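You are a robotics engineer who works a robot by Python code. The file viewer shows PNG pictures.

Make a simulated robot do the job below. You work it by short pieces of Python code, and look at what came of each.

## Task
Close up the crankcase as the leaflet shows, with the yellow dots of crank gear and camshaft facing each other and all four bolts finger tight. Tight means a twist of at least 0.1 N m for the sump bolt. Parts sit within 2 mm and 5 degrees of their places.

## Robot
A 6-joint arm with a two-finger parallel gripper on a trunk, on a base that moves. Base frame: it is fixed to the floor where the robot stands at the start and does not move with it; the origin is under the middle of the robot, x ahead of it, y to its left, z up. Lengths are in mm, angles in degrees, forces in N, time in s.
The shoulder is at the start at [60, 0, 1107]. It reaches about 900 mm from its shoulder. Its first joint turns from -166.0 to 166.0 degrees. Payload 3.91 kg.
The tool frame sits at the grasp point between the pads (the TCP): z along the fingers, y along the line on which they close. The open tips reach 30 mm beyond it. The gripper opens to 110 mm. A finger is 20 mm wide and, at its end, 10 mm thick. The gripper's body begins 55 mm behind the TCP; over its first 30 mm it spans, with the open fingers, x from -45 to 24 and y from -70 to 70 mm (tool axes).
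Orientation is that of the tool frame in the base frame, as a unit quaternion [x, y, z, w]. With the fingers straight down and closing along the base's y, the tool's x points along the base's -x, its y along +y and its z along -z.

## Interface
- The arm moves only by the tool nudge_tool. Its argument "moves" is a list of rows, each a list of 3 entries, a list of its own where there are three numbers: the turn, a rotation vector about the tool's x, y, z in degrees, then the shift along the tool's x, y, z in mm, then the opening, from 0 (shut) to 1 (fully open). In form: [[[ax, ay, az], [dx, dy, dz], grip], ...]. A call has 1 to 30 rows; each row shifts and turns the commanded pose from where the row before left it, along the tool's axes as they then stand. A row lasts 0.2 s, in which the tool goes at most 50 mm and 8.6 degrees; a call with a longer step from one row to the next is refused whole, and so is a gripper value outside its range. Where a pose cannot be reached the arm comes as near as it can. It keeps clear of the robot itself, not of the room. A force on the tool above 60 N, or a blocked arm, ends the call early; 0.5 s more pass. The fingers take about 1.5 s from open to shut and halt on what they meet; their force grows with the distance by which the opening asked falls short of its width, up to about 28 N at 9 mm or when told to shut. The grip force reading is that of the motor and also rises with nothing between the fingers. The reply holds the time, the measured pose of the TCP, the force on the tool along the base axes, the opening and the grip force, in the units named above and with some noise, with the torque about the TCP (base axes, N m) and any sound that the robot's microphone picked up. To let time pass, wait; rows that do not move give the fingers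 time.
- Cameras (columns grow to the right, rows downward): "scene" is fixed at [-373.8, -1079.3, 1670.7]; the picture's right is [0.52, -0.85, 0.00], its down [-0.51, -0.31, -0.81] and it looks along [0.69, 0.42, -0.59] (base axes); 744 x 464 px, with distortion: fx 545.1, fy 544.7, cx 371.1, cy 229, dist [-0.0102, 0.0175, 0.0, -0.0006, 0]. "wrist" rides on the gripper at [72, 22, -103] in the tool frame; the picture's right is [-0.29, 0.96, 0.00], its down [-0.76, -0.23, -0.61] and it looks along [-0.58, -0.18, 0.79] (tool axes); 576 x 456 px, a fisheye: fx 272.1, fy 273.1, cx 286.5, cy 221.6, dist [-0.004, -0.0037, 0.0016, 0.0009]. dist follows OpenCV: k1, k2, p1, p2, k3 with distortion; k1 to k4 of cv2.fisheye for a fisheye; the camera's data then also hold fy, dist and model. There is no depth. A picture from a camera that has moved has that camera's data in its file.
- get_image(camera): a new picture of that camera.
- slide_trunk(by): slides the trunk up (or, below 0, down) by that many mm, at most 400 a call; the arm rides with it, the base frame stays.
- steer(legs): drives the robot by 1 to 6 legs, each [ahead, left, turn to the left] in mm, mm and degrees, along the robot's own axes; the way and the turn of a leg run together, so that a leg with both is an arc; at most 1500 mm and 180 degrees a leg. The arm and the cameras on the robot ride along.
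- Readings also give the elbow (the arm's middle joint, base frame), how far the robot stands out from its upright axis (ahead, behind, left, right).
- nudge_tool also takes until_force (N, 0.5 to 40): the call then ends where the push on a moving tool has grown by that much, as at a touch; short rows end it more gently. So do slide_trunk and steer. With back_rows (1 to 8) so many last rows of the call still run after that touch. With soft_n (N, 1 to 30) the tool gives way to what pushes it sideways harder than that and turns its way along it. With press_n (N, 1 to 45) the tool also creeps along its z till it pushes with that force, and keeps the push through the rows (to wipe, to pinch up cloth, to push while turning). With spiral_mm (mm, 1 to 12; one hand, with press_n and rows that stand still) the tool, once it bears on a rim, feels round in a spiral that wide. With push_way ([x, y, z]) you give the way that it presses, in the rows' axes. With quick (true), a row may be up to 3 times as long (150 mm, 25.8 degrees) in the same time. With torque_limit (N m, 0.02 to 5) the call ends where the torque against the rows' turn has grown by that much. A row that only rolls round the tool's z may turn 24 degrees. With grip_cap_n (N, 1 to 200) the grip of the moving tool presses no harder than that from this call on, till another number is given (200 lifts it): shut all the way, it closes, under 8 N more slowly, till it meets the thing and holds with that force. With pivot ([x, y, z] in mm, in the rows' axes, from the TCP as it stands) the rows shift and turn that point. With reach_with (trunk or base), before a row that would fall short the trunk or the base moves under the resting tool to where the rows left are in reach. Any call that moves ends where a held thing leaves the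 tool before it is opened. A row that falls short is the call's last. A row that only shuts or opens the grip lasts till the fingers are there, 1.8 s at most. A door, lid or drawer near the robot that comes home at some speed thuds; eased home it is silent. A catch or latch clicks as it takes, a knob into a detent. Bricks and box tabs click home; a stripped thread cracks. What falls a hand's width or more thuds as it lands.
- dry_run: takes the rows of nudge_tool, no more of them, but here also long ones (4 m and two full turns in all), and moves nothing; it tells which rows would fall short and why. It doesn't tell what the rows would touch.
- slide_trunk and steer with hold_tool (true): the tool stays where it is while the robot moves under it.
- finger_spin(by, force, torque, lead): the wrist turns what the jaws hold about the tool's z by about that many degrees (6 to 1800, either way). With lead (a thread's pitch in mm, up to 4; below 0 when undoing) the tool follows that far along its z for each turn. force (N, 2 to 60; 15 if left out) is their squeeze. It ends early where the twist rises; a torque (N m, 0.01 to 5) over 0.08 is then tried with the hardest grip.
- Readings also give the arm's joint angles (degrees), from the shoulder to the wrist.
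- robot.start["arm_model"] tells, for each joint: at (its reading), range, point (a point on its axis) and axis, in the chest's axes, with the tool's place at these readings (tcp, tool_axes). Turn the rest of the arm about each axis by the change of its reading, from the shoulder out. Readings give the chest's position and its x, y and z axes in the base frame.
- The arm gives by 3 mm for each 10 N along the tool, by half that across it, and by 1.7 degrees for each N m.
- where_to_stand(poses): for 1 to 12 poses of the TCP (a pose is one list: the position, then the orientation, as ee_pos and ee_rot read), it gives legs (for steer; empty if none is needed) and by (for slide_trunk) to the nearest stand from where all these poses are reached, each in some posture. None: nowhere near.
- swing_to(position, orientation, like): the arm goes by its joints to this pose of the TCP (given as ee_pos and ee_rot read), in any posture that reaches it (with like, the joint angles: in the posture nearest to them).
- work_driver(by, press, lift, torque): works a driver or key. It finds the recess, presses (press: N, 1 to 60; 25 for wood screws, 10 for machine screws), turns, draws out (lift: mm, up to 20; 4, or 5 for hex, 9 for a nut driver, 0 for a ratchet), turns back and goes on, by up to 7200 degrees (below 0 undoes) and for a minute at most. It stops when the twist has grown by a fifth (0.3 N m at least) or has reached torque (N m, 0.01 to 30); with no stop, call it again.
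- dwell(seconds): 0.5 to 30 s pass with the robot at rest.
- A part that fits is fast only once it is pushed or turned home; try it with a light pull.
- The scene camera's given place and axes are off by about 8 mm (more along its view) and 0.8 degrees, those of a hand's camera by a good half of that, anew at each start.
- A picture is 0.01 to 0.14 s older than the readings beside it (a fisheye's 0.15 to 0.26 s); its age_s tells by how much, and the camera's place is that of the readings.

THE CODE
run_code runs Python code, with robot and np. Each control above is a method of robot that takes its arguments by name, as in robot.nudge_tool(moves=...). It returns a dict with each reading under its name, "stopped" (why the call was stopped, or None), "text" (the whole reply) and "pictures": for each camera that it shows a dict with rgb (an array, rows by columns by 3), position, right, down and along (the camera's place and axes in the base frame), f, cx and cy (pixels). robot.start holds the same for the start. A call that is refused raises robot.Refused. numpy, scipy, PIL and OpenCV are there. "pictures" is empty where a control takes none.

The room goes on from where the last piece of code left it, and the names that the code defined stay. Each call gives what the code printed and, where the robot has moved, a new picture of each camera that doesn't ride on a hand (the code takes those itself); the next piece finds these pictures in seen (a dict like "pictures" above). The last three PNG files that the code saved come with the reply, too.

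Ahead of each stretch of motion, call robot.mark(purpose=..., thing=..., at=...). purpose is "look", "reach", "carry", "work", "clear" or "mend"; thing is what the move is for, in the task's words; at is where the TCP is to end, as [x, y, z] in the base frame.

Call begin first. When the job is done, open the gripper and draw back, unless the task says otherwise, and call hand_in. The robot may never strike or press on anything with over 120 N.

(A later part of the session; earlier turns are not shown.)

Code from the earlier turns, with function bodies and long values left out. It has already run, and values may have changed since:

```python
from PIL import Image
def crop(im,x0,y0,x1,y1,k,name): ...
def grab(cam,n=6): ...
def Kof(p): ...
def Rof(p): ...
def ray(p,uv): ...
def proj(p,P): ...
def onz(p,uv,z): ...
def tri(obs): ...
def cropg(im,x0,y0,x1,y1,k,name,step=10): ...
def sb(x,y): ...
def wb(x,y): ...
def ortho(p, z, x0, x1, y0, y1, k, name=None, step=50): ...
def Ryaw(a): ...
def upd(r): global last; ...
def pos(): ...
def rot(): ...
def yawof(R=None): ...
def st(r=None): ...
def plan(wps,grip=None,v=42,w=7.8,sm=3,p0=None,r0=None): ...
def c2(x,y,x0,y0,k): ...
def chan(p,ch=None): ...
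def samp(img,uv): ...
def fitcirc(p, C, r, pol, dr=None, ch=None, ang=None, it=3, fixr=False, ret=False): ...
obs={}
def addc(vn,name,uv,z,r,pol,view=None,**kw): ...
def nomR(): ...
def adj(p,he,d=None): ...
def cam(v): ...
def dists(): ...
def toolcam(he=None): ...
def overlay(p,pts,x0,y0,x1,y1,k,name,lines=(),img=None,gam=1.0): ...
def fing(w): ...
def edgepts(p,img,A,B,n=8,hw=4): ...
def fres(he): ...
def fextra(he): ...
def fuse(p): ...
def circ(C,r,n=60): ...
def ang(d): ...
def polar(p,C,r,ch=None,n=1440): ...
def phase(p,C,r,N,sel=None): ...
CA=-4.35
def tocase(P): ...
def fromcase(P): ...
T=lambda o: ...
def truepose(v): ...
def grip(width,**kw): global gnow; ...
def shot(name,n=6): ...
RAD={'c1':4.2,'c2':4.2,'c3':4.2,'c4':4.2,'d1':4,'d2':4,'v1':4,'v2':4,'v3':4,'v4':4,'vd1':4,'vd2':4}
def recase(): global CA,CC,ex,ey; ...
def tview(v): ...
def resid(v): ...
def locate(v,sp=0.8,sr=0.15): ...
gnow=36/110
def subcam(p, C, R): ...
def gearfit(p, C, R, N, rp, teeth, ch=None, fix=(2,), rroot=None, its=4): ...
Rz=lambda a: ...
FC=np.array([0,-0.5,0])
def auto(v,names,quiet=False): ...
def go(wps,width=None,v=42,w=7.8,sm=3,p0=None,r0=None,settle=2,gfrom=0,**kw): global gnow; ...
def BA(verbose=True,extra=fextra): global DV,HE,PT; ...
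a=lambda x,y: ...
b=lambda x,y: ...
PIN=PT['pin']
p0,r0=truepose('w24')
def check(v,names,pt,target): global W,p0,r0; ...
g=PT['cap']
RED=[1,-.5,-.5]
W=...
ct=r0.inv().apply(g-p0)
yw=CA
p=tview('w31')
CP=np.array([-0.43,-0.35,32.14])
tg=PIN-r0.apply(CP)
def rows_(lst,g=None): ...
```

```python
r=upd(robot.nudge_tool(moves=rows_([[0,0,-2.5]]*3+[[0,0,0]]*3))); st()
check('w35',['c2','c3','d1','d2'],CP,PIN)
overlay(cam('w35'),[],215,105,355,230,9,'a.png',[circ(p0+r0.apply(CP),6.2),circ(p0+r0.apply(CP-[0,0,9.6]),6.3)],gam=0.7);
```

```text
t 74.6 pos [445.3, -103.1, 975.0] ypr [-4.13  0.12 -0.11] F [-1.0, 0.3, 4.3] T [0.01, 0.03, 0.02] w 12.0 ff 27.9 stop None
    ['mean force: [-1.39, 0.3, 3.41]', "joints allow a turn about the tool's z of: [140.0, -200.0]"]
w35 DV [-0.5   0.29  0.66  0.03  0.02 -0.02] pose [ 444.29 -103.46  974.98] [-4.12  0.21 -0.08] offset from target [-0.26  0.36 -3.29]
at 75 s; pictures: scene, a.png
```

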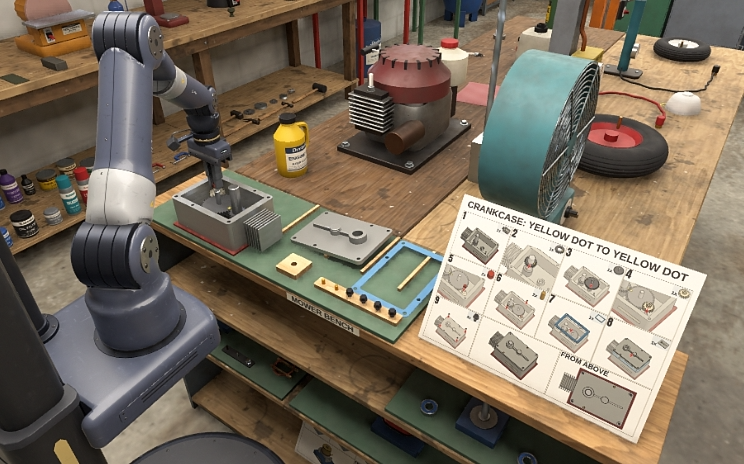

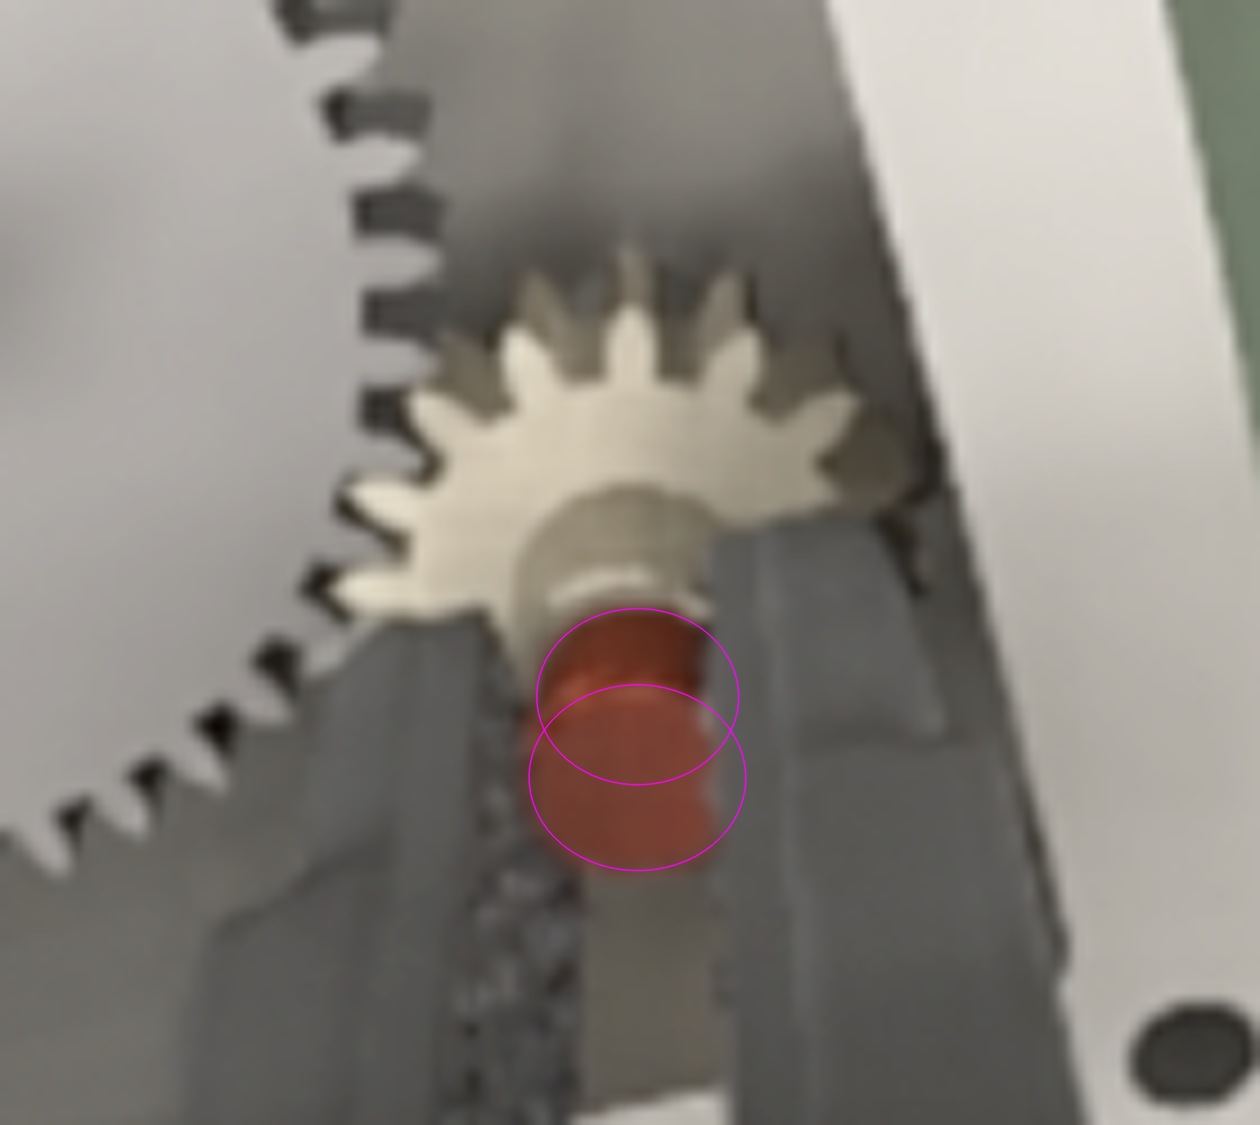

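```python
r=upd(robot.nudge_tool(moves=rows_([[0,0,-1.7]]*2+[[0,0,0]]*4))); st()
check('w36',['c2','c3','d1','d2'],CP,PIN)
```

```text
t 75.9 pos [446.0, -103.5, 977.5] ypr [-4.01  0.35 -0.22] F [-2.0, -0.2, 0.0] T [-0.03, 0.05, -0.04] w 12.0 ff 27.9 stop None
    ['mean force: [-2.77, -0.23, -0.88]', "joints allow a turn about the tool's z of: [140.0, -200.0]"]
w36 DV [-0.97  0.08 -0.26 -0.02 -0.01 -0.04] pose [ 444.44 -103.57  976.45] [-4.12  0.36 -0.26] offset from target [-0.19  0.15 -1.81]
at 76 s; pictures: scene
```

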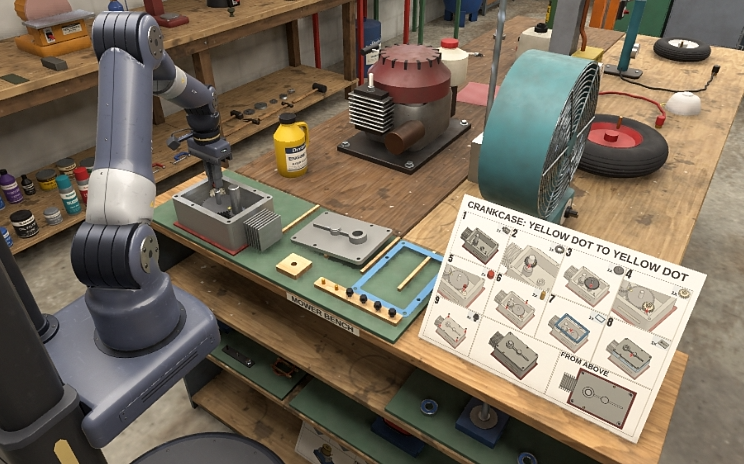

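```python
for v in('w22',):
    p=cam(v)
    for n in('p1','p2'): addc(v,n,proj(p,PT[n]),PT[n][2],3.2,-1,view=p,dr=1.3)
    addc(v,'cap',proj(p,PT['cap']),PT['cap'][2],6.3,-1,view=p,ch=[1,0,0],dr=1.5)
BA(False); recase(); PIN=PT['pin']; g=PT['cap']; print('cap',g,'gov',PT['gov'],'pin',PIN,'k',PT['k1'],PT['k4'])
def zfit(p,xy,zs,r,pol,ang,ch=None):
    img=chan(p,ch); a=np.radians(ang); u=np.c_[np.cos(a),np.sin(a),0*a]; sc=[]
    for z in zs:
        C=np.array([xy[0],xy[1],z]); sc.append(np.mean(pol*(samp(img,proj(p,C+u*(r+.4)))-samp(img,proj(p,C+u*(r-.4))))))
    return zs[int(np.argmax(sc))],max(sc)
for v in('w13','w15','w21','w22','w28','w29'):
    p=cam(v); a0=ang(p['position']-g)
    print(v,'cap bottom',zfit(p,g,np.arange(864,874,.1),6.15,-1,np.arange(a0-50,a0+50,5),RED),fitcirc(p,[g[0],g[1],869],6.15,-1,ch=RED,ang=np.arange(a0-80,a0+80,5),dr=1.5))
for v in('w24','w25','w8','w9'):
    p=cam(v); a0=ang(p['position']-PIN)
    print(v,'shoulder',fitcirc(p,[PIN[0],PIN[1],915.5],6.5,-1,ang=np.arange(a0-90,a0+90,5),dr=1.5))
auto('w27',['c2','c3','d1','d2'],True)
for v in('w26','w27','w31'):
    p=cam(v); print(v,'pin top',fitcirc(p,PIN,2.4,-1,dr=1))
p=cam('w31'); c,R=gearfit(p,[PIN[0],PIN[1],928],Rz(4.3+11.25),16,17,list(range(3,11)),rroot=15,fix=(2,3,4)); print(c-PIN)
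p=cam('w34'); c,R=gearfit(p,[PIN[0],PIN[1],928],Rz(4.3+11.25),16,17,list(range(5,9)),rroot=15,fix=(2,3,4)); print(c-PIN)
g=PT['gov']
A=overlay(cam('w22'),[],245,130,325,215,8,None,[circ(g,7.3),circ(g,3.2),circ(g-[0,0,13.4],7.3),circ(g-[0,0,25.4],19.8)],gam=.7)
g=np.array([PIN[0],PIN[1],941.5])
B=overlay(cam('w34'),[],245,130,325,215,8,None,[circ(g,7.3),circ(g,6.15),circ(g-[0,0,13.4],7.3),circ(g-[0,0,25.4],19.8)],gam=.7)
Image.fromarray(np.hstack([A,B])).save('a.png')
g=PT['cap']
q=proj(cam('w22'),g).astype(int); A=overlay(cam('w22'),[],q[0]-15,q[1]-22,q[0]+25,q[1]+18,16,None,[],gam=.7);B=overlay(cam('w22'),[],q[0]-15,q[1]-22,q[0]+25,q[1]+18,16,None,[circ(g,6.3),circ(g-[0,0,10],6.15)],gam=.7)
Image.fromarray(np.hstack([A,B])).save('b.png')
```

```text
w22 p1 [ 336.98 -517.48  890.41] r 3.25 e 0.13 duv [-0.38 -0.05]
w22 p2 [ 335.18 -553.92  889.31] r 3.24 e 0.11 duv [-0.24 -0.17]
w22 cap [ 301.87 -644.38  879.34] r 6.38 e 0.09 duv [ 0.13 -0.35]
HE [-0.08 -0.52  3.78 -0.21  0.15 -0.01] sd [0.14 0.17 0.25 0.04 0.05 0.04] cost 203.35103743260777 dof 400
case [ 403.12 -167.78  954.36] -4.2547787077161745
cap [ 302.2  -644.03  879.96] gov [ 374.94 -520.26  894.87] pin [ 444.94 -104.47  946.27] k [ 365.74 -581.68  871.24] [ 354.74 -711.17  870.92]
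w13 cap bottom (np.float64(870.3000000000014), np.float32(10.97896)) (array([ 302.34, -644.36,  869.  ]), np.float64(5.738789209581759), np.float64(0.05234692952709075))
w15 cap bottom (np.float64(869.9000000000013), np.float32(11.068627)) (array([ 302.24, -644.05,  869.  ]), np.float64(5.487384920333428), np.float64(0.043885090606098076))
w21 cap bottom (np.float64(869.7000000000013), np.float32(18.637999)) (array([ 302.16, -644.54,  869.  ]), np.float64(6.085343065622264), np.float64(0.050480556314231685))
w22 cap bottom (np.float64(869.5000000000013), np.float32(17.50027)) (array([ 302.16, -644.55,  869.  ]), np.float64(6.126564090896757), np.float64(0.05984857608491352))
w28 cap bottom (np.float64(869.1000000000012), np.float32(20.20705)) (array([ 302.29, -643.81,  869.  ]), np.float64(6.148831376477902), np.float64(0.05225800813285422))
w29 cap bottom (np.float64(869.8000000000013), np.float32(17.996883)) (array([ 302.66, -644.26,  869.  ]), np.float64(6.213196016801625), np.float64(0.0520465519917533))
w24 shoulder (array([ 443.54, -104.12,  915.5 ]), np.float64(5.8195593085786985), np.float64(0.15471500336811514))
w25 shoulder (array([ 443.75, -104.27,  915.5 ]), np.float64(5.95857804681649), np.float64(0.12168781862422502))
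w8 shoulder (array([ 444.72, -105.  ,  915.5 ]), np.float64(6.182660363162398), np.float64(0.06601234720047526))
w9 shoulder (array([ 444.2 , -105.43,  915.5 ]), np.float64(6.04379895093777), np.float64(0.1806455122801381))
w26 pin top (array([ 444.94, -104.43,  946.27]), np.float64(2.330704540304794), np.float64(0.18587910127958154))
w27 pin top (array([ 444.99, -104.59,  946.27]), np.float64(2.359102519982816), np.float64(0.35370570500622467))
w31 pin top (array([ 443.8 , -104.52,  946.27]), np.float64(2.2246590361894305), np.float64(0.19902113921988787))
gearfit [ 444.43 -104.42  928.  ] [13.19 -0.   -0.  ] axis [-0.  0.] n 8 rms 0.064 root 14.953113937338143
[ -0.51   0.05 -18.27]
gearfit [ 444.47 -104.48  928.  ] [12.89 -0.   -0.  ] axis [-0.  0.] n 4 rms 0.036 root 15.002384213892805
[ -0.47  -0.01 -18.27]
at 76 s; pictures: a.png, b.png
```

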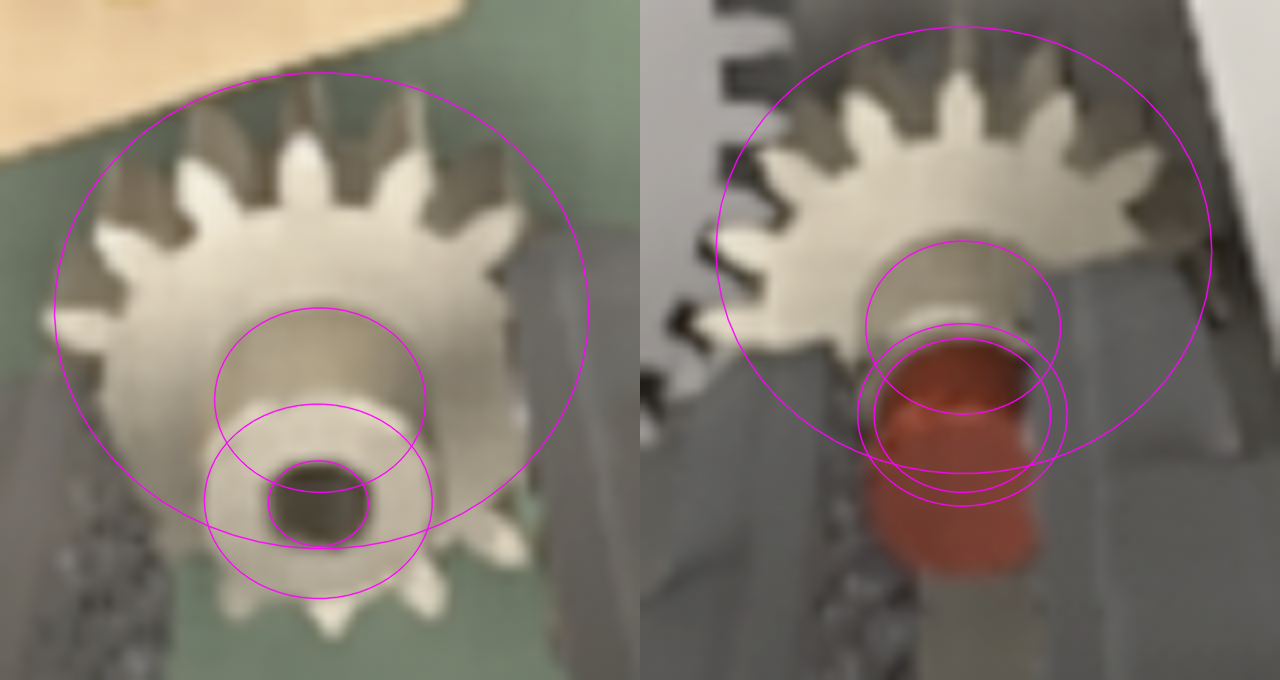

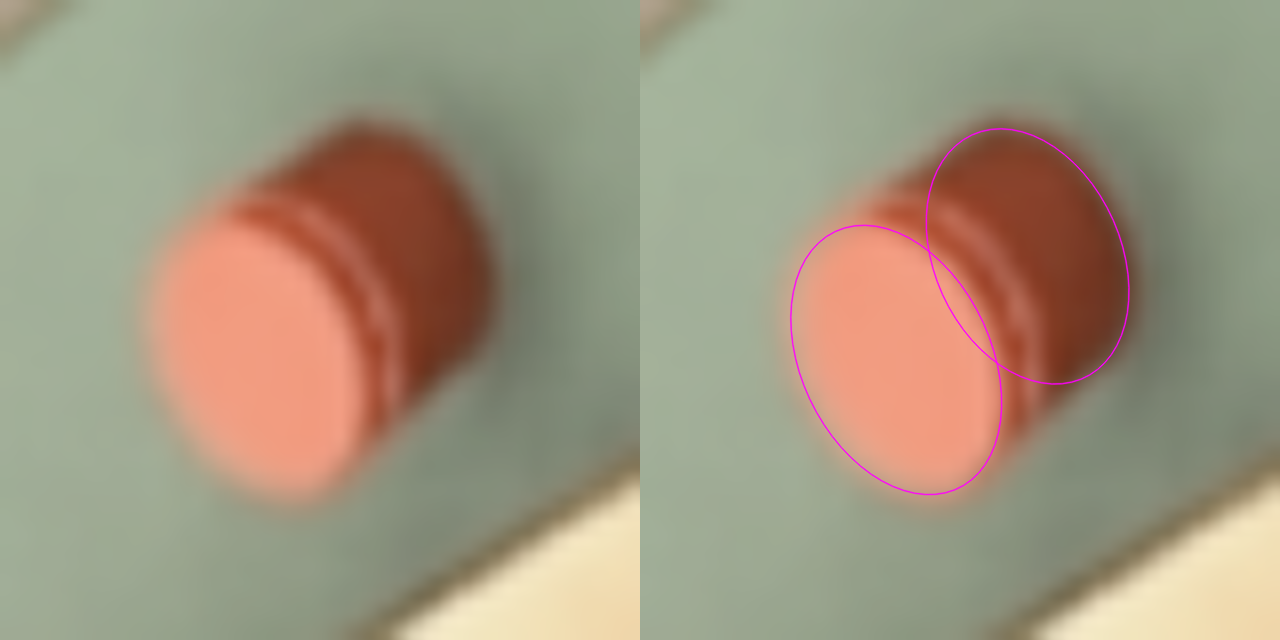

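```python
r=upd(robot.nudge_tool(moves=rows_([[0.4,0,1.5]]+[[0,0,0]]*8),press_n=36)); st()
check('w37',['c2','c3','d1','d2'],CP,PIN); print(truepose('w34')[0])
A=overlay(cam('w34'),[],245,130,325,215,8,None,[],gam=.7);B=overlay(cam('w37'),[],245,130,325,215,8,None,[],gam=.7)
Image.fromarray(np.hstack([A,B])).save('a.png')
```

```text
t 77.9 pos [444.2, -104.3, 974.0] ypr [-4.13 -0.34 -0.13] F [-4.0, -3.3, 35.1] T [-0.1, 0.12, 0.01] w 12.0 ff 27.9 stop None
    ['mean force: [-3.93, -2.95, 32.35]', "joints allow a turn about the tool's z of: [140.0, -200.0]"]
w37 DV [0.3  0.2  1.04 0.02 0.02 0.02] pose [ 444.35 -103.74  974.76] [-4.13 -0.23 -0.09] offset from target [-0.06  0.31 -3.64]
[ 444.28 -103.57  974.88]
at 78 s; pictures: scene, a.png
```

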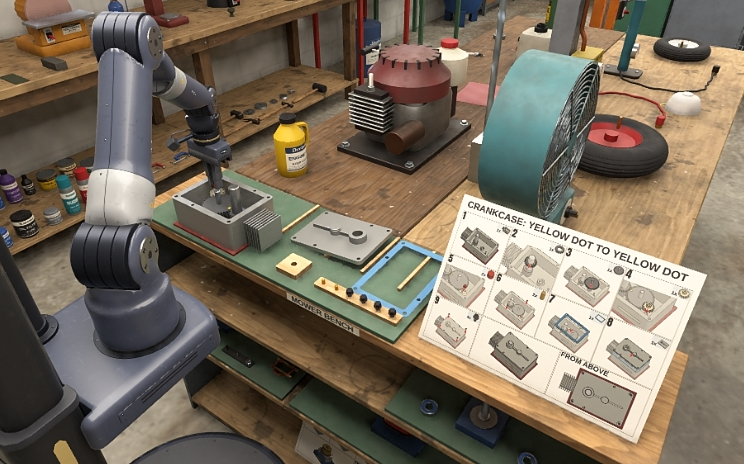

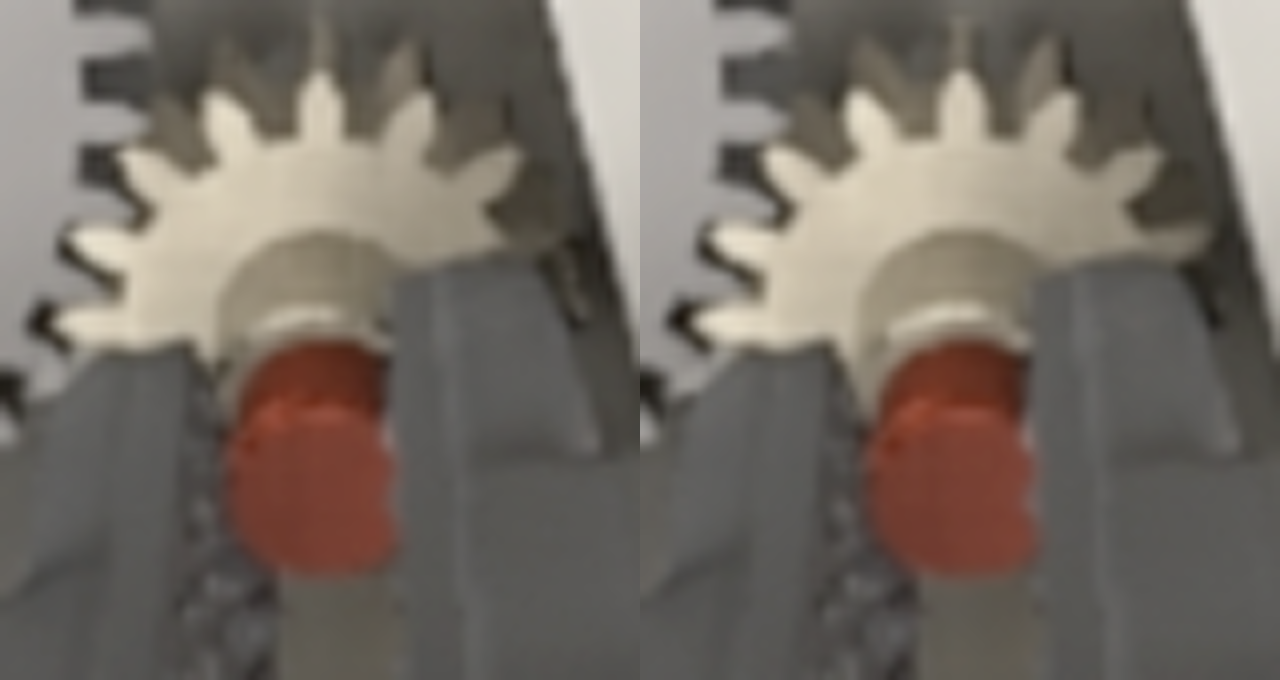

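```python
robot.mark(purpose='clear',thing='red cap',at=(p0+[0,0,90]).tolist())
r=upd(robot.nudge_tool(moves=rows_([[0,0,-5],[0,0,-5],[0,0,-4.5]]))); st()
grip(18)
check('w38',['c2','c3','d1','d2'],CP,PIN)
A=overlay(cam('w38'),[],245,130,325,215,8,'b.png',[],gam=.7)
g=PT['p1']; yw=-3
tg=g+[0,0,44]-Ryaw(yw).apply(FC)
robot.mark(purpose='reach',thing='first dowel',at=(tg-[0,0,22]).tolist())
go([(p0+[0,0,100],None),(p0+[-40,-160,100],None),(tg+[8,30,80],yw),(tg,yw)],20,p0=p0,r0=r0,gfrom=5)
check('w39',['k1','k4','v1','vd1','v4'],FC,g)
cropg(W['rgb'],0,0,576,456,2.4,'a.png',20)
p=cam('w39'); print(fitcirc(p,g,3.2,-1,dr=1.5))
overlay(p,[],245,130,325,215,10,'c.png',[circ(g,3.2),circ(g-[0,0,10],3.6)],gam=1);
```

```text
t 78.7 pos [444.3, -104.2, 974.1] ypr [-4.01  0.12 -0.23] F [-0.7, -1.9, 2.5] T [-0.02, -0.01, 0.02] w 12.0 ff 27.9 stop None
    ["joints allow a turn about the tool's z of: [140.0, -200.0]"]
t 79.3 pos [445.6, -103.6, 974.2] ypr [-4.01  0.12 -0.23] F [-0.4, -0.1, 0.3] T [0.03, 0.0, -0.03] w 18.0 ff 0.0 stop None
    ['mean force: [-0.31, -0.48, 1.41]', "joints allow a turn about the tool's z of: [140.0, -200.0]"]
w38 DV [-0.99  0.59  0.32 -0.02 -0.01 -0.1 ] pose [ 444.46 -103.21  973.41] [-4.17  0.17 -0.31] offset from target [-0.17  0.71 -5.  ]
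t 83.8 pos [337.6, -517.1, 930.0] ypr [-3.09 -0.35  0.22] F [0.6, -0.1, 0.4] T [-0.04, 0.0, 0.02] w 20.8 ff 0.1 stop None
    ['mean force: [-0.25, -0.06, -0.28]', "joints allow a turn about the tool's z of: [200.0, -140.0]"]
w39 vd1 [0.23 0.67 0.  ] r 3.33 e 0.52 REJECTED
w39 v4 [0.21 1.38 0.  ] r 4.44 e 0.42 REJECTED
w39 DV [-1.72  0.75  1.52  0.04  0.01  0.03] pose [ 335.82 -516.26  931.59] [-3.13 -0.28  0.32] offset from target [-1.48  0.55 40.98]
(array([ 337.28, -517.26,  890.61]), np.float64(2.5241831641572445), np.float64(0.49017153468083396))
at 84 s; pictures: scene, b.png, a.png, c.png
```

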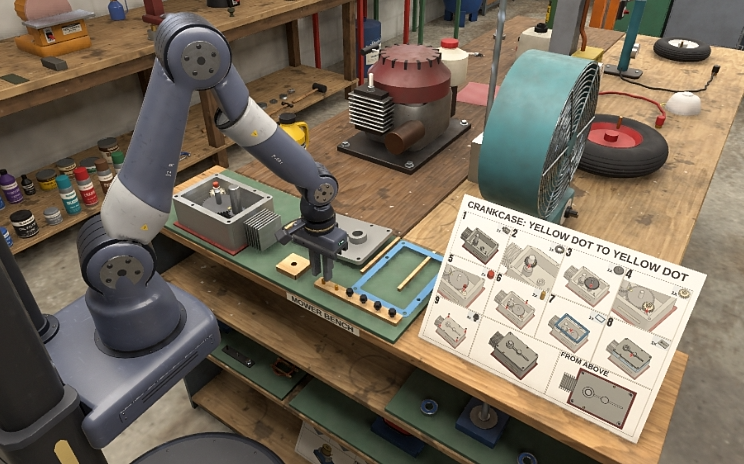

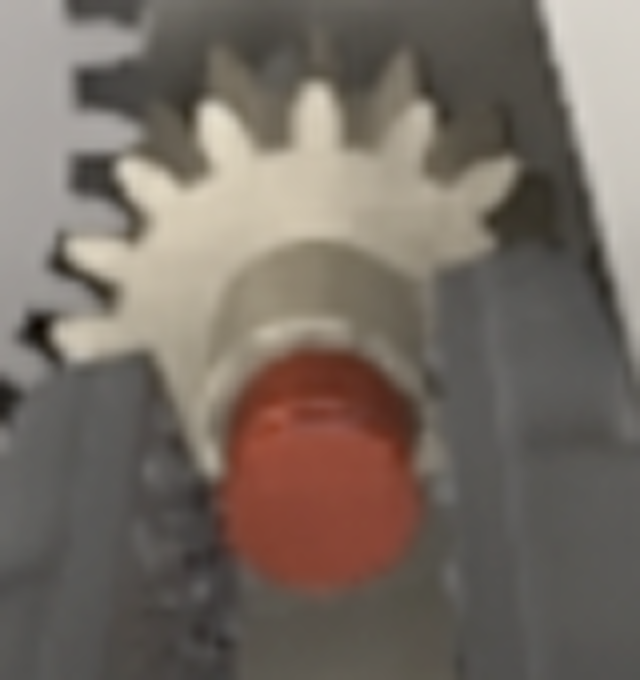

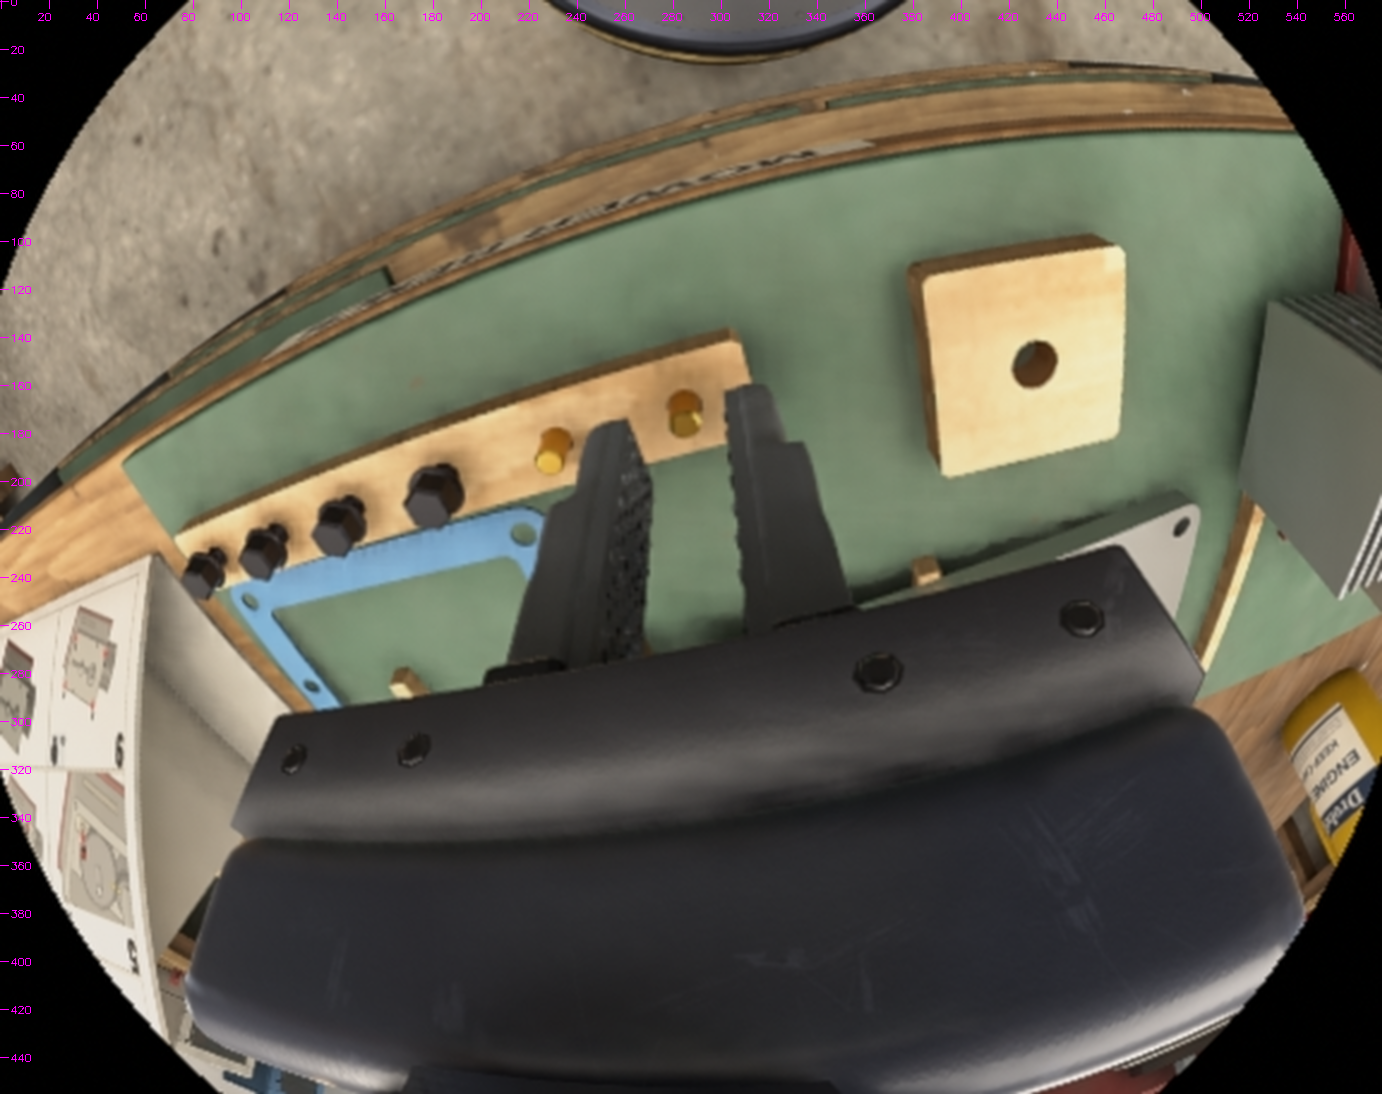

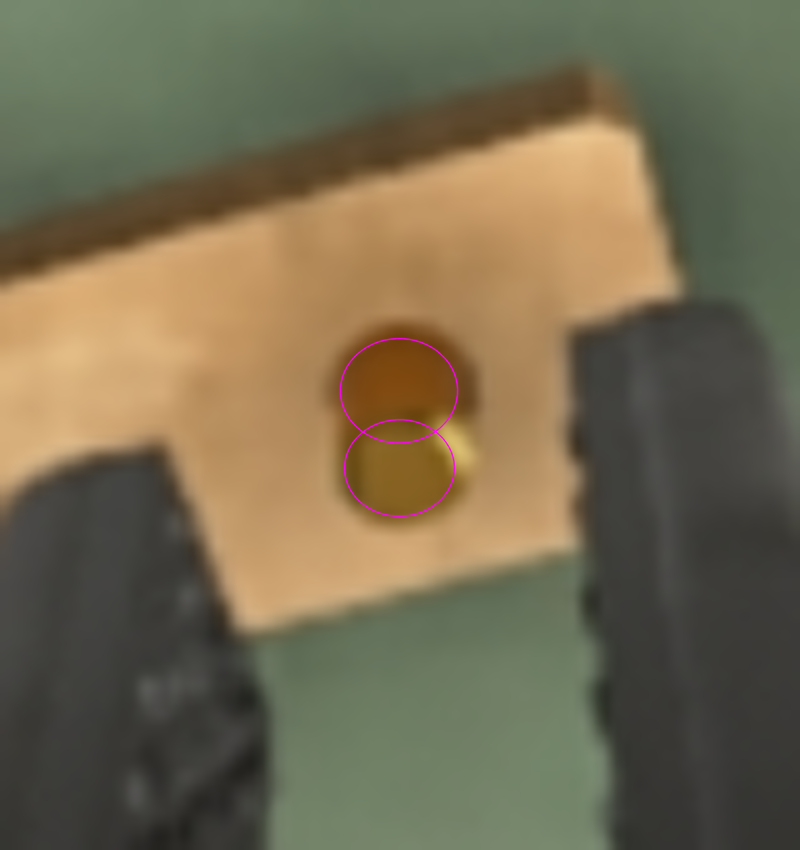

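```python
for n in('p1','p2'):
    o=[]
    for v in('w15','w21','w22','w28','w29','w39'):
        p=cam(v); a0=ang(p['position']-PT[n]); c,rr,e=fitcirc(p,[PT[n][0],PT[n][1],879],4.2,1,ang=np.arange(a0-85,a0+85,5),dr=1.5); print(n,v,c,round(rr,2),round(e,2))
        if e<.2:o.append((p,proj(p,c)))
    print(tri(o),PT[n])
for v in('w21','w22','w28','w29','w39'):
    p=cam(v); addc(v,'blk',proj(p,[353,-423,887]),887,7.5,1,view=p,dr=4)
print(tri([(cam(v),obs[(v,'blk')]) for v in('w21','w22','w28','w29','w39')]))
```

```text
p1 w15 [ 337.8  -517.53  879.  ] 4.36 0.1
p1 w21 [ 337.78 -517.45  879.  ] 4.55 0.06
p1 w22 [ 337.82 -517.48  879.  ] 4.59 0.06
p1 w28 [ 338.09 -517.05  879.  ] 4.45 0.06
p1 w29 [ 338.11 -516.97  879.  ] 4.41 0.11
p1 w39 [ 338.09 -517.22  879.  ] 4.56 0.09
(array([ 337.76, -517.31,  879.4 ]), [array([-0. ,  0.1]), array([0.2, 0. ]), array([ 0.2, -0. ]), array([ 0. , -0.1]), array([-0.,  0.]), array([-0.3, -0.1])]) [ 337.27 -517.32  890.61]
p2 w15 [ 335.69 -553.4   879.  ] 4.21 0.09
p2 w21 [ 335.73 -553.45  879.  ] 4.59 0.05
p2 w22 [ 335.65 -553.38  879.  ] 4.53 0.06
p2 w28 [ 335.92 -553.07  879.  ] 4.45 0.05
p2 w29 [ 336.21 -552.91  879.  ] 4.55 0.06
p2 w39 [ 336.04 -553.32  879.  ] 4.6 0.09
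(array([ 335.68, -553.19,  879.41]), [array([-0.1,  0.2]), array([ 0.2, -0. ]), array([0.1, 0.2]), array([0.1, 0. ]), array([-0.1, -0.2]), array([-0.2, -0.2])]) [ 335.47 -553.75  889.6 ]
w21 blk [ 351.87 -425.    887.  ] r 6.92 e 0.04 duv [-3.19 -1.07]
w22 blk [ 351.59 -425.46  887.  ] r 6.91 e 0.06 duv [-4.27 -1.67]
w28 blk [ 349.76 -428.88  887.  ] r 6.78 e 0.18 duv [-3.22 -2.1 ]
w29 blk [ 348.88 -429.99  887.  ] r 6.76 e 0.82 duv [-3.36 -2.66]
w39 blk [ 350.87 -425.27  887.  ] r 6.85 e 0.09 duv [-3.28 -2.14]
(array([ 353.06, -423.38,  883.05]), [array([-0.1,  0.1]), array([0. , 0.2]), array([ 0. , -0.1]), array([0. , 0.1]), array([ 0.1, -0.2])])
at 84 s; pictures: none, as the robot has not moved
```

```python
obs.pop(('w29','blk')); RAD['blk']=7.05; PT['blk']=tri([(cam(v),obs[(v,'blk')]) for v in('w21','w22','w28','w39')])[0]
FC=np.array([0,-0.4,0])
g=np.array([337.45,-517.3,890.1]); tg=g+[0,0,22.6]-Ryaw(yw).apply(FC)
go([(tg+[0,0,11],yw),(tg,yw)],20,v=11,sm=2,p0=p0,r0=r0)
check('w40',['k1','k4','v1','blk'],FC,g)
p=cam('w40'); a0=ang(p['position']-g); d=fitcirc(p,[337.76,-517.31,879.4],4.5,1,ang=np.arange(a0-85,a0+85,5),dr=1.5); print(d)
A=overlay(p,[],250,140,320,220,9,None,[circ(g,3.2)])
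grip(0); W=shot('w41')
B=overlay(cam('w41'),[],250,140,320,220,9,None,[])
Image.fromarray(np.hstack([A,B])).save('a.png')
```

```text
t 84.9 pos [338.4, -518.6, 912.3] ypr [-3.09  0.11  0.12] F [0.0, 0.9, -0.9] T [-0.02, -0.02, 0.03] w 20.8 ff 0.0 stop None
    ['mean force: [0.08, -0.28, -0.27]', "joints allow a turn about the tool's z of: [200.0, -140.0]"]
w40 DV [0.08 1.   0.41 0.   0.04 0.05] pose [ 338.45 -516.79  912.72] [-3.09  0.24  0.09] offset from target [ 0.98  0.12 22.62]
(array([ 337.97, -517.52,  879.4 ]), np.float64(4.741316525964803), np.float64(0.07307847810562715))
t 85.7 pos [339.8, -517.8, 913.6] ypr [-3.09  0.11  0.12] F [0.2, 0.3, 0.1] T [0.0, -0.03, -0.03] w 6.7 ff 28.0 stop None
    ['mean force: [0.05, 0.09, -0.23]', "joints allow a turn about the tool's z of: [200.0, -140.0]"]
at 86 s; pictures: scene, a.png
```

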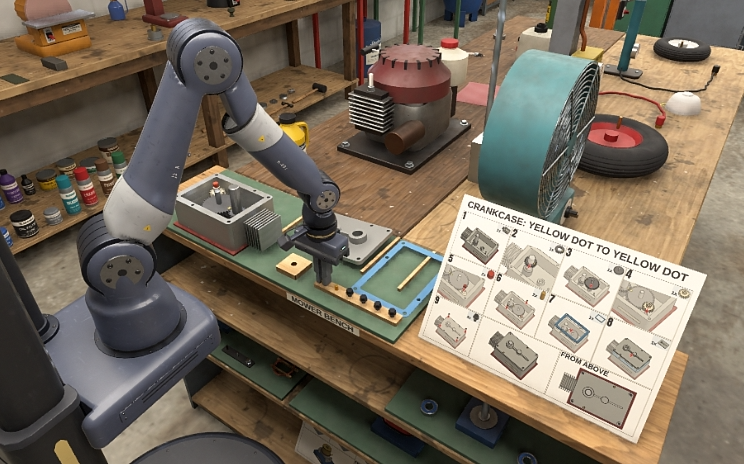

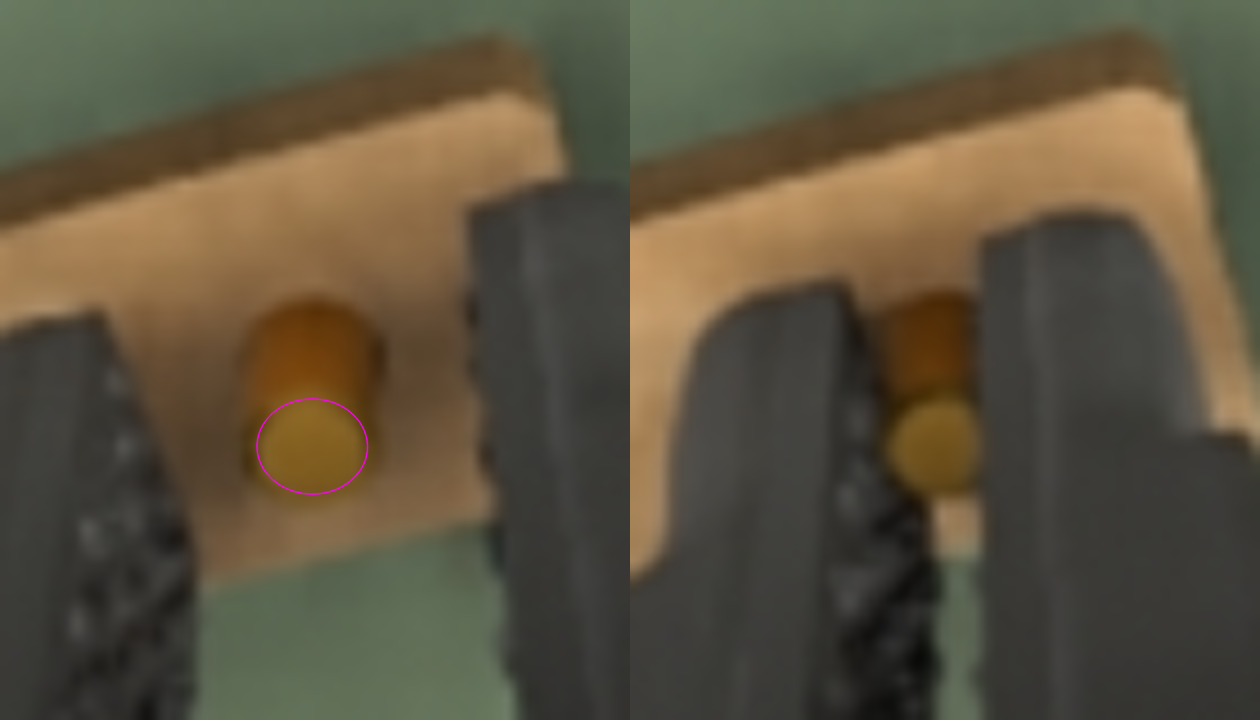

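```python
auto('w41',['k1','k4','v1','blk'],True); p0,r0=truepose('w41'); dt=r0.inv().apply(g-p0); print(dt)
DT=np.array([dt[0],-0.35,dt[2]+20.3]); yw=CA; H=PT['d1']
tg=H-Ryaw(yw).apply(DT)
robot.mark(purpose='carry',thing='first dowel',at=(tg-[0,0,10]).tolist())
go([(p0+[0,0,70],None),(p0+[0,130,135],None),(tg+[0,-20,55],yw),(tg+[0,0,14],yw)],p0=p0,r0=r0)
check('w42',['c1','c2','c4','d1','d2','c3'],DT,H)
overlay(cam('w42'),[],250,130,320,215,10,'a.png',[circ(H,3.9),circ(p0+r0.apply(DT-[0,0,.5]),3.5),circ(p0+r0.apply(DT-[0,0,20.3]),3.0)]);
overlay(cam('w42'),[],250,130,320,215,10,'b.png',[]);
S=grab('scene',10); cropg(S['rgb'],170,165,220,215,16,'c.png',10)
```

```text
[ 1.17 -0.48 22.91]
t 89.7 pos [338.8, -133.5, 1011.5] ypr [-4.13  0.12 -0.22] F [0.0, -0.1, 0.6] T [0.02, 0.02, -0.03] w 6.7 ff 27.9 stop None
    ['mean force: [0.28, 0.02, -0.26]', "joints allow a turn about the tool's z of: [130.0, -200.0]"]
w42 c2 [-2.67 -0.78  0.  ] r 5.12 e 0.68 REJECTED
w42 d2 [0.79 0.25 0.  ] r 3.16 e 0.71 REJECTED
w42 c3 [0.78 0.95 0.  ] r 3.84 e 0.52 REJECTED
w42 DV [ 0.62  1.35 -0.71  0.05 -0.02  0.04] pose [ 338.57 -132.47 1010.94] [-4.13  0.07 -0.12] offset from target [-1.42  0.12 13.36]
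at 90 s; pictures: scene, a.png, b.png, c.png
```

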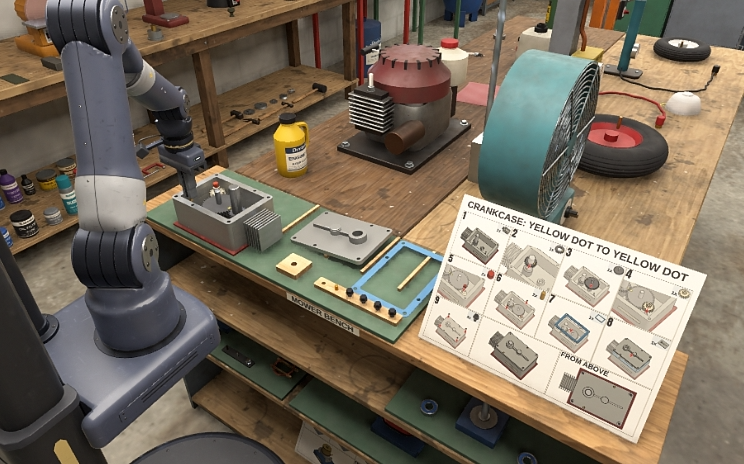

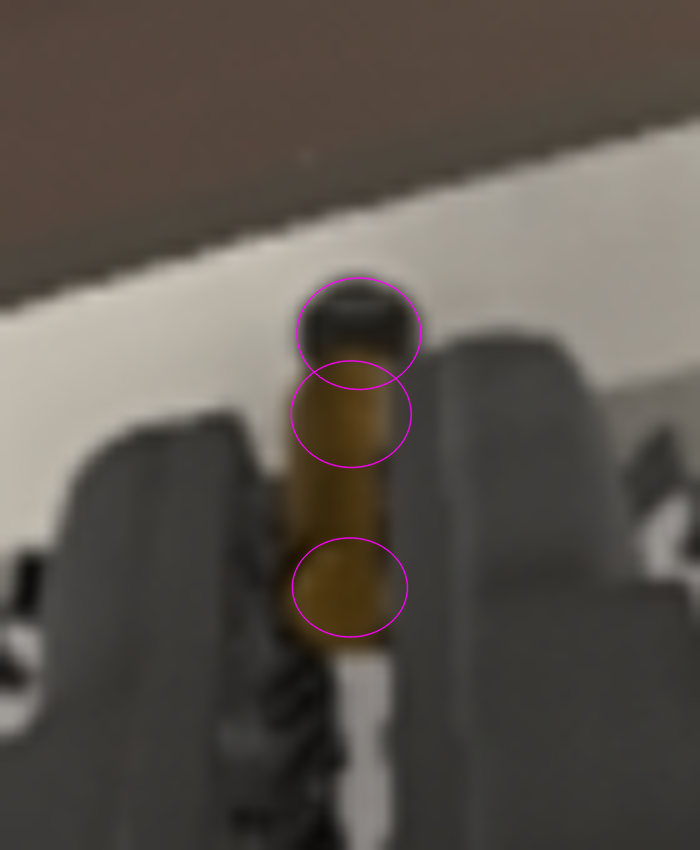

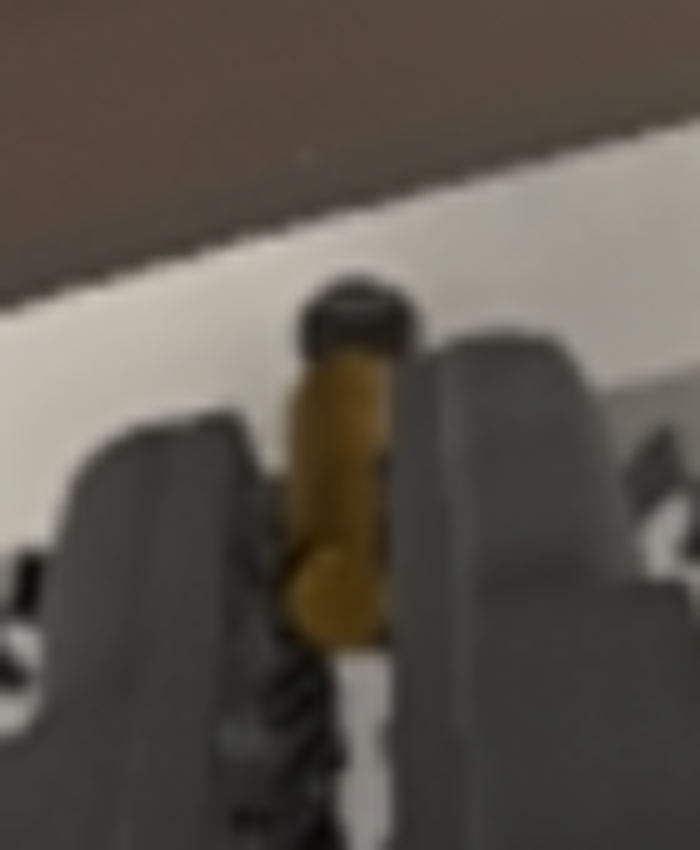

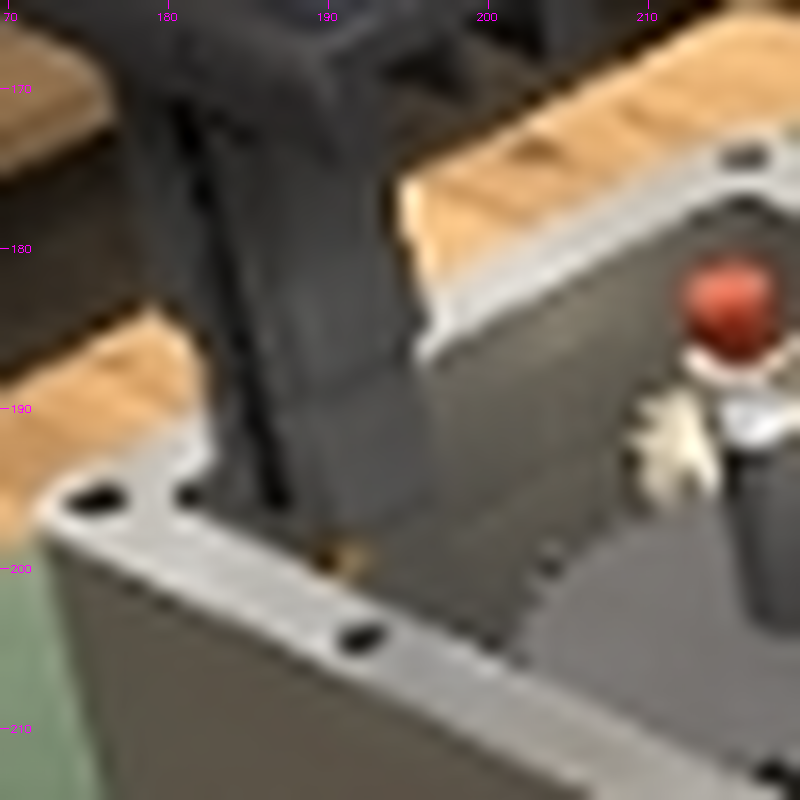

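```python
DT=np.array([1.4,-0.4,43.4])
tg=H-r0.apply(DT)
go([(tg+[0,0,7],None),(tg+[0,0,3],None)],v=6,sm=2,p0=p0,r0=r0)
check('w43',['c1','c4'],DT,H)
tg=H-r0.apply(DT)
go([(tg+[0,0,1.2],None),(tg+[0,0,-13],None)],v=2,sm=1,p0=p0,r0=r0,until_force=6)
check('w44',['c1','c4'],DT,H)
A=overlay(cam('w43'),[],250,130,320,215,9,None,[circ(H,3.9)],gam=.7);B=overlay(cam('w44'),[],250,130,320,215,9,None,[circ(H,3.9)],gam=.7)
Image.fromarray(np.hstack([A,B])).save('a.png')
```

```text
t 90.9 pos [339.6, -133.6, 1000.6] ypr [-4.13  0.12 -0.22] F [0.3, 0.0, -0.7] T [0.01, 0.02, -0.01] w 6.7 ff 28.3 stop None
    ['mean force: [0.0, 0.1, -0.23]', "joints allow a turn about the tool's z of: [130.0, -200.0]"]
w43 DV [ 0.93 -0.36  0.56 -0.03 -0.02  0.02] pose [ 340.57 -133.28 1001.31] [-4.16  0.04 -0.25] offset from target [ 0.36 -0.81  3.55]
t 92.3 pos [340.6, -132.1, 998.2] ypr [-4.13  0.01 -0.34] F [1.8, -0.9, 2.3] T [-0.05, -0.02, 0.0] w 6.7 ff 28.1 stop stopped in row 4: the force on the tool changed by as much as was asked; the commanded pose now lies on the row's line, as far along as the tool got
    ["joints allow a turn about the tool's z of: [130.0, -200.0]", "stopped in row 4: the force on the tool changed by as much as was asked; the commanded pose now lies on the row's line, as far along as the tool got"]
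w44 DV [-0.3   0.1  -0.35 -0.01  0.01  0.04] pose [ 340.28 -132.01  997.46] [-4.15  0.02 -0.29] offset from target [ 0.09  0.42 -0.31]
at 92 s; pictures: scene, a.png
```

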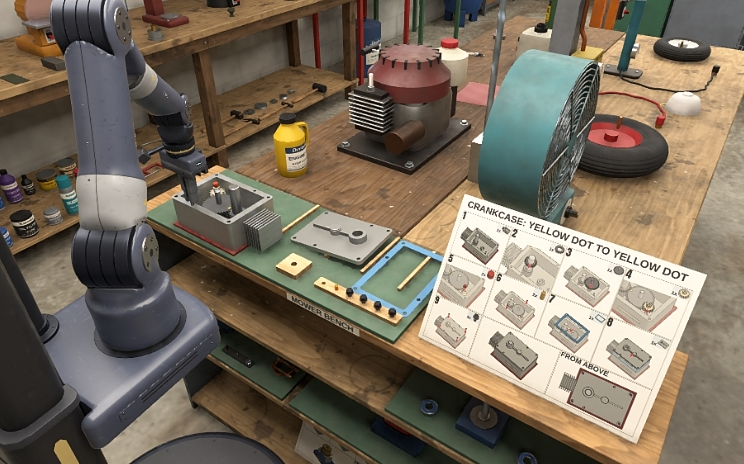

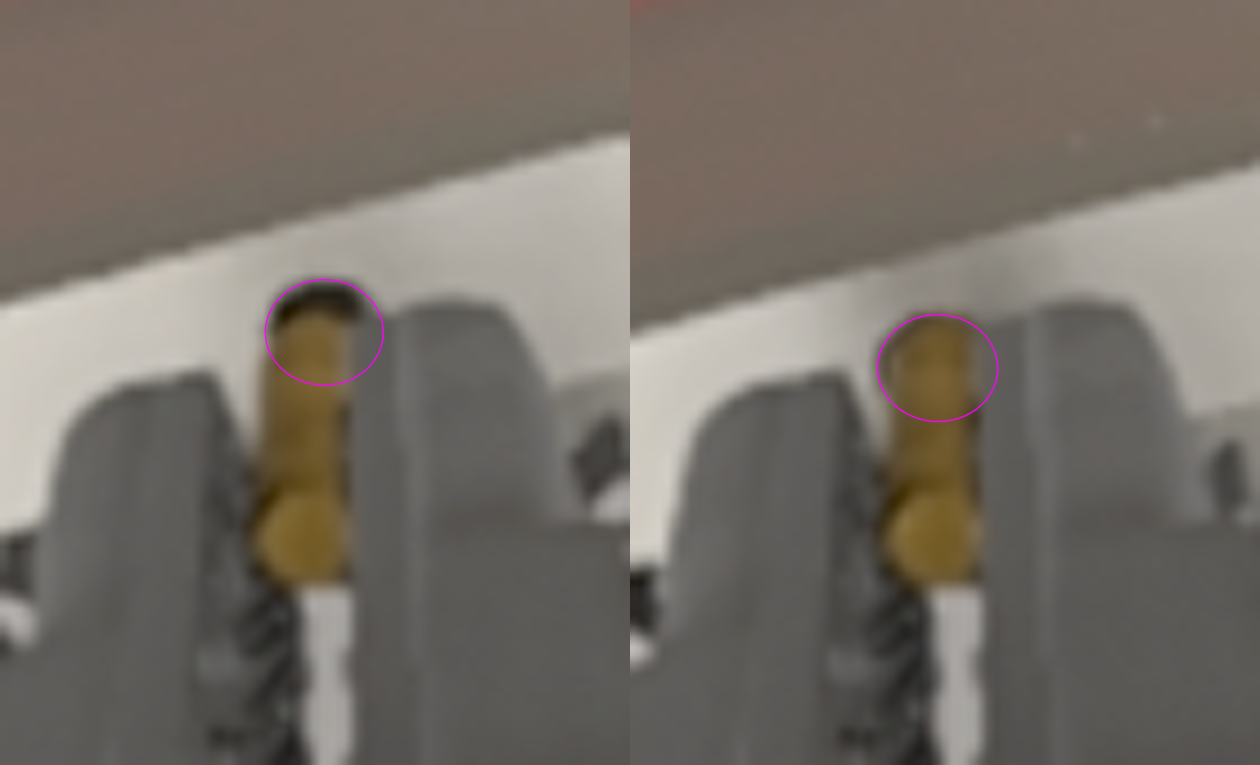

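```python
go([(p0+[0.35,-0.5,0.3],None),(p0+[0.35,-0.5,-14],None)],v=1.5,sm=1,p0=p0,r0=r0,until_force=10)
check('w45',['c1','c4'],DT,H)
B=overlay(cam('w45'),[],250,130,320,215,9,'a.png',[circ(H,3.9)],gam=.7)
```

```text
t 93.8 pos [340.5, -132.9, 996.8] ypr [-4.13  0.23 -0.11] F [-3.7, -0.2, -0.3] T [0.01, 0.06, 0.03] w 6.7 ff 28.6 stop stopped in row 5: the force on the tool changed by as much as was asked; the commanded pose now lies on the row's line, as far along as the tool got
    ["joints allow a turn about the tool's z of: [130.0, -200.0]", "stopped in row 5: the force on the tool changed by as much as was asked; the commanded pose now lies on the row's line, as far along as the tool got"]
w45 DV [-0.04 -0.16  0.27 -0.03  0.    0.01] pose [ 340.26 -132.63  996.28] [-4.11  0.27 -0.17] offset from target [-0.12 -0.1  -1.48]
at 94 s; pictures: scene, a.png
```

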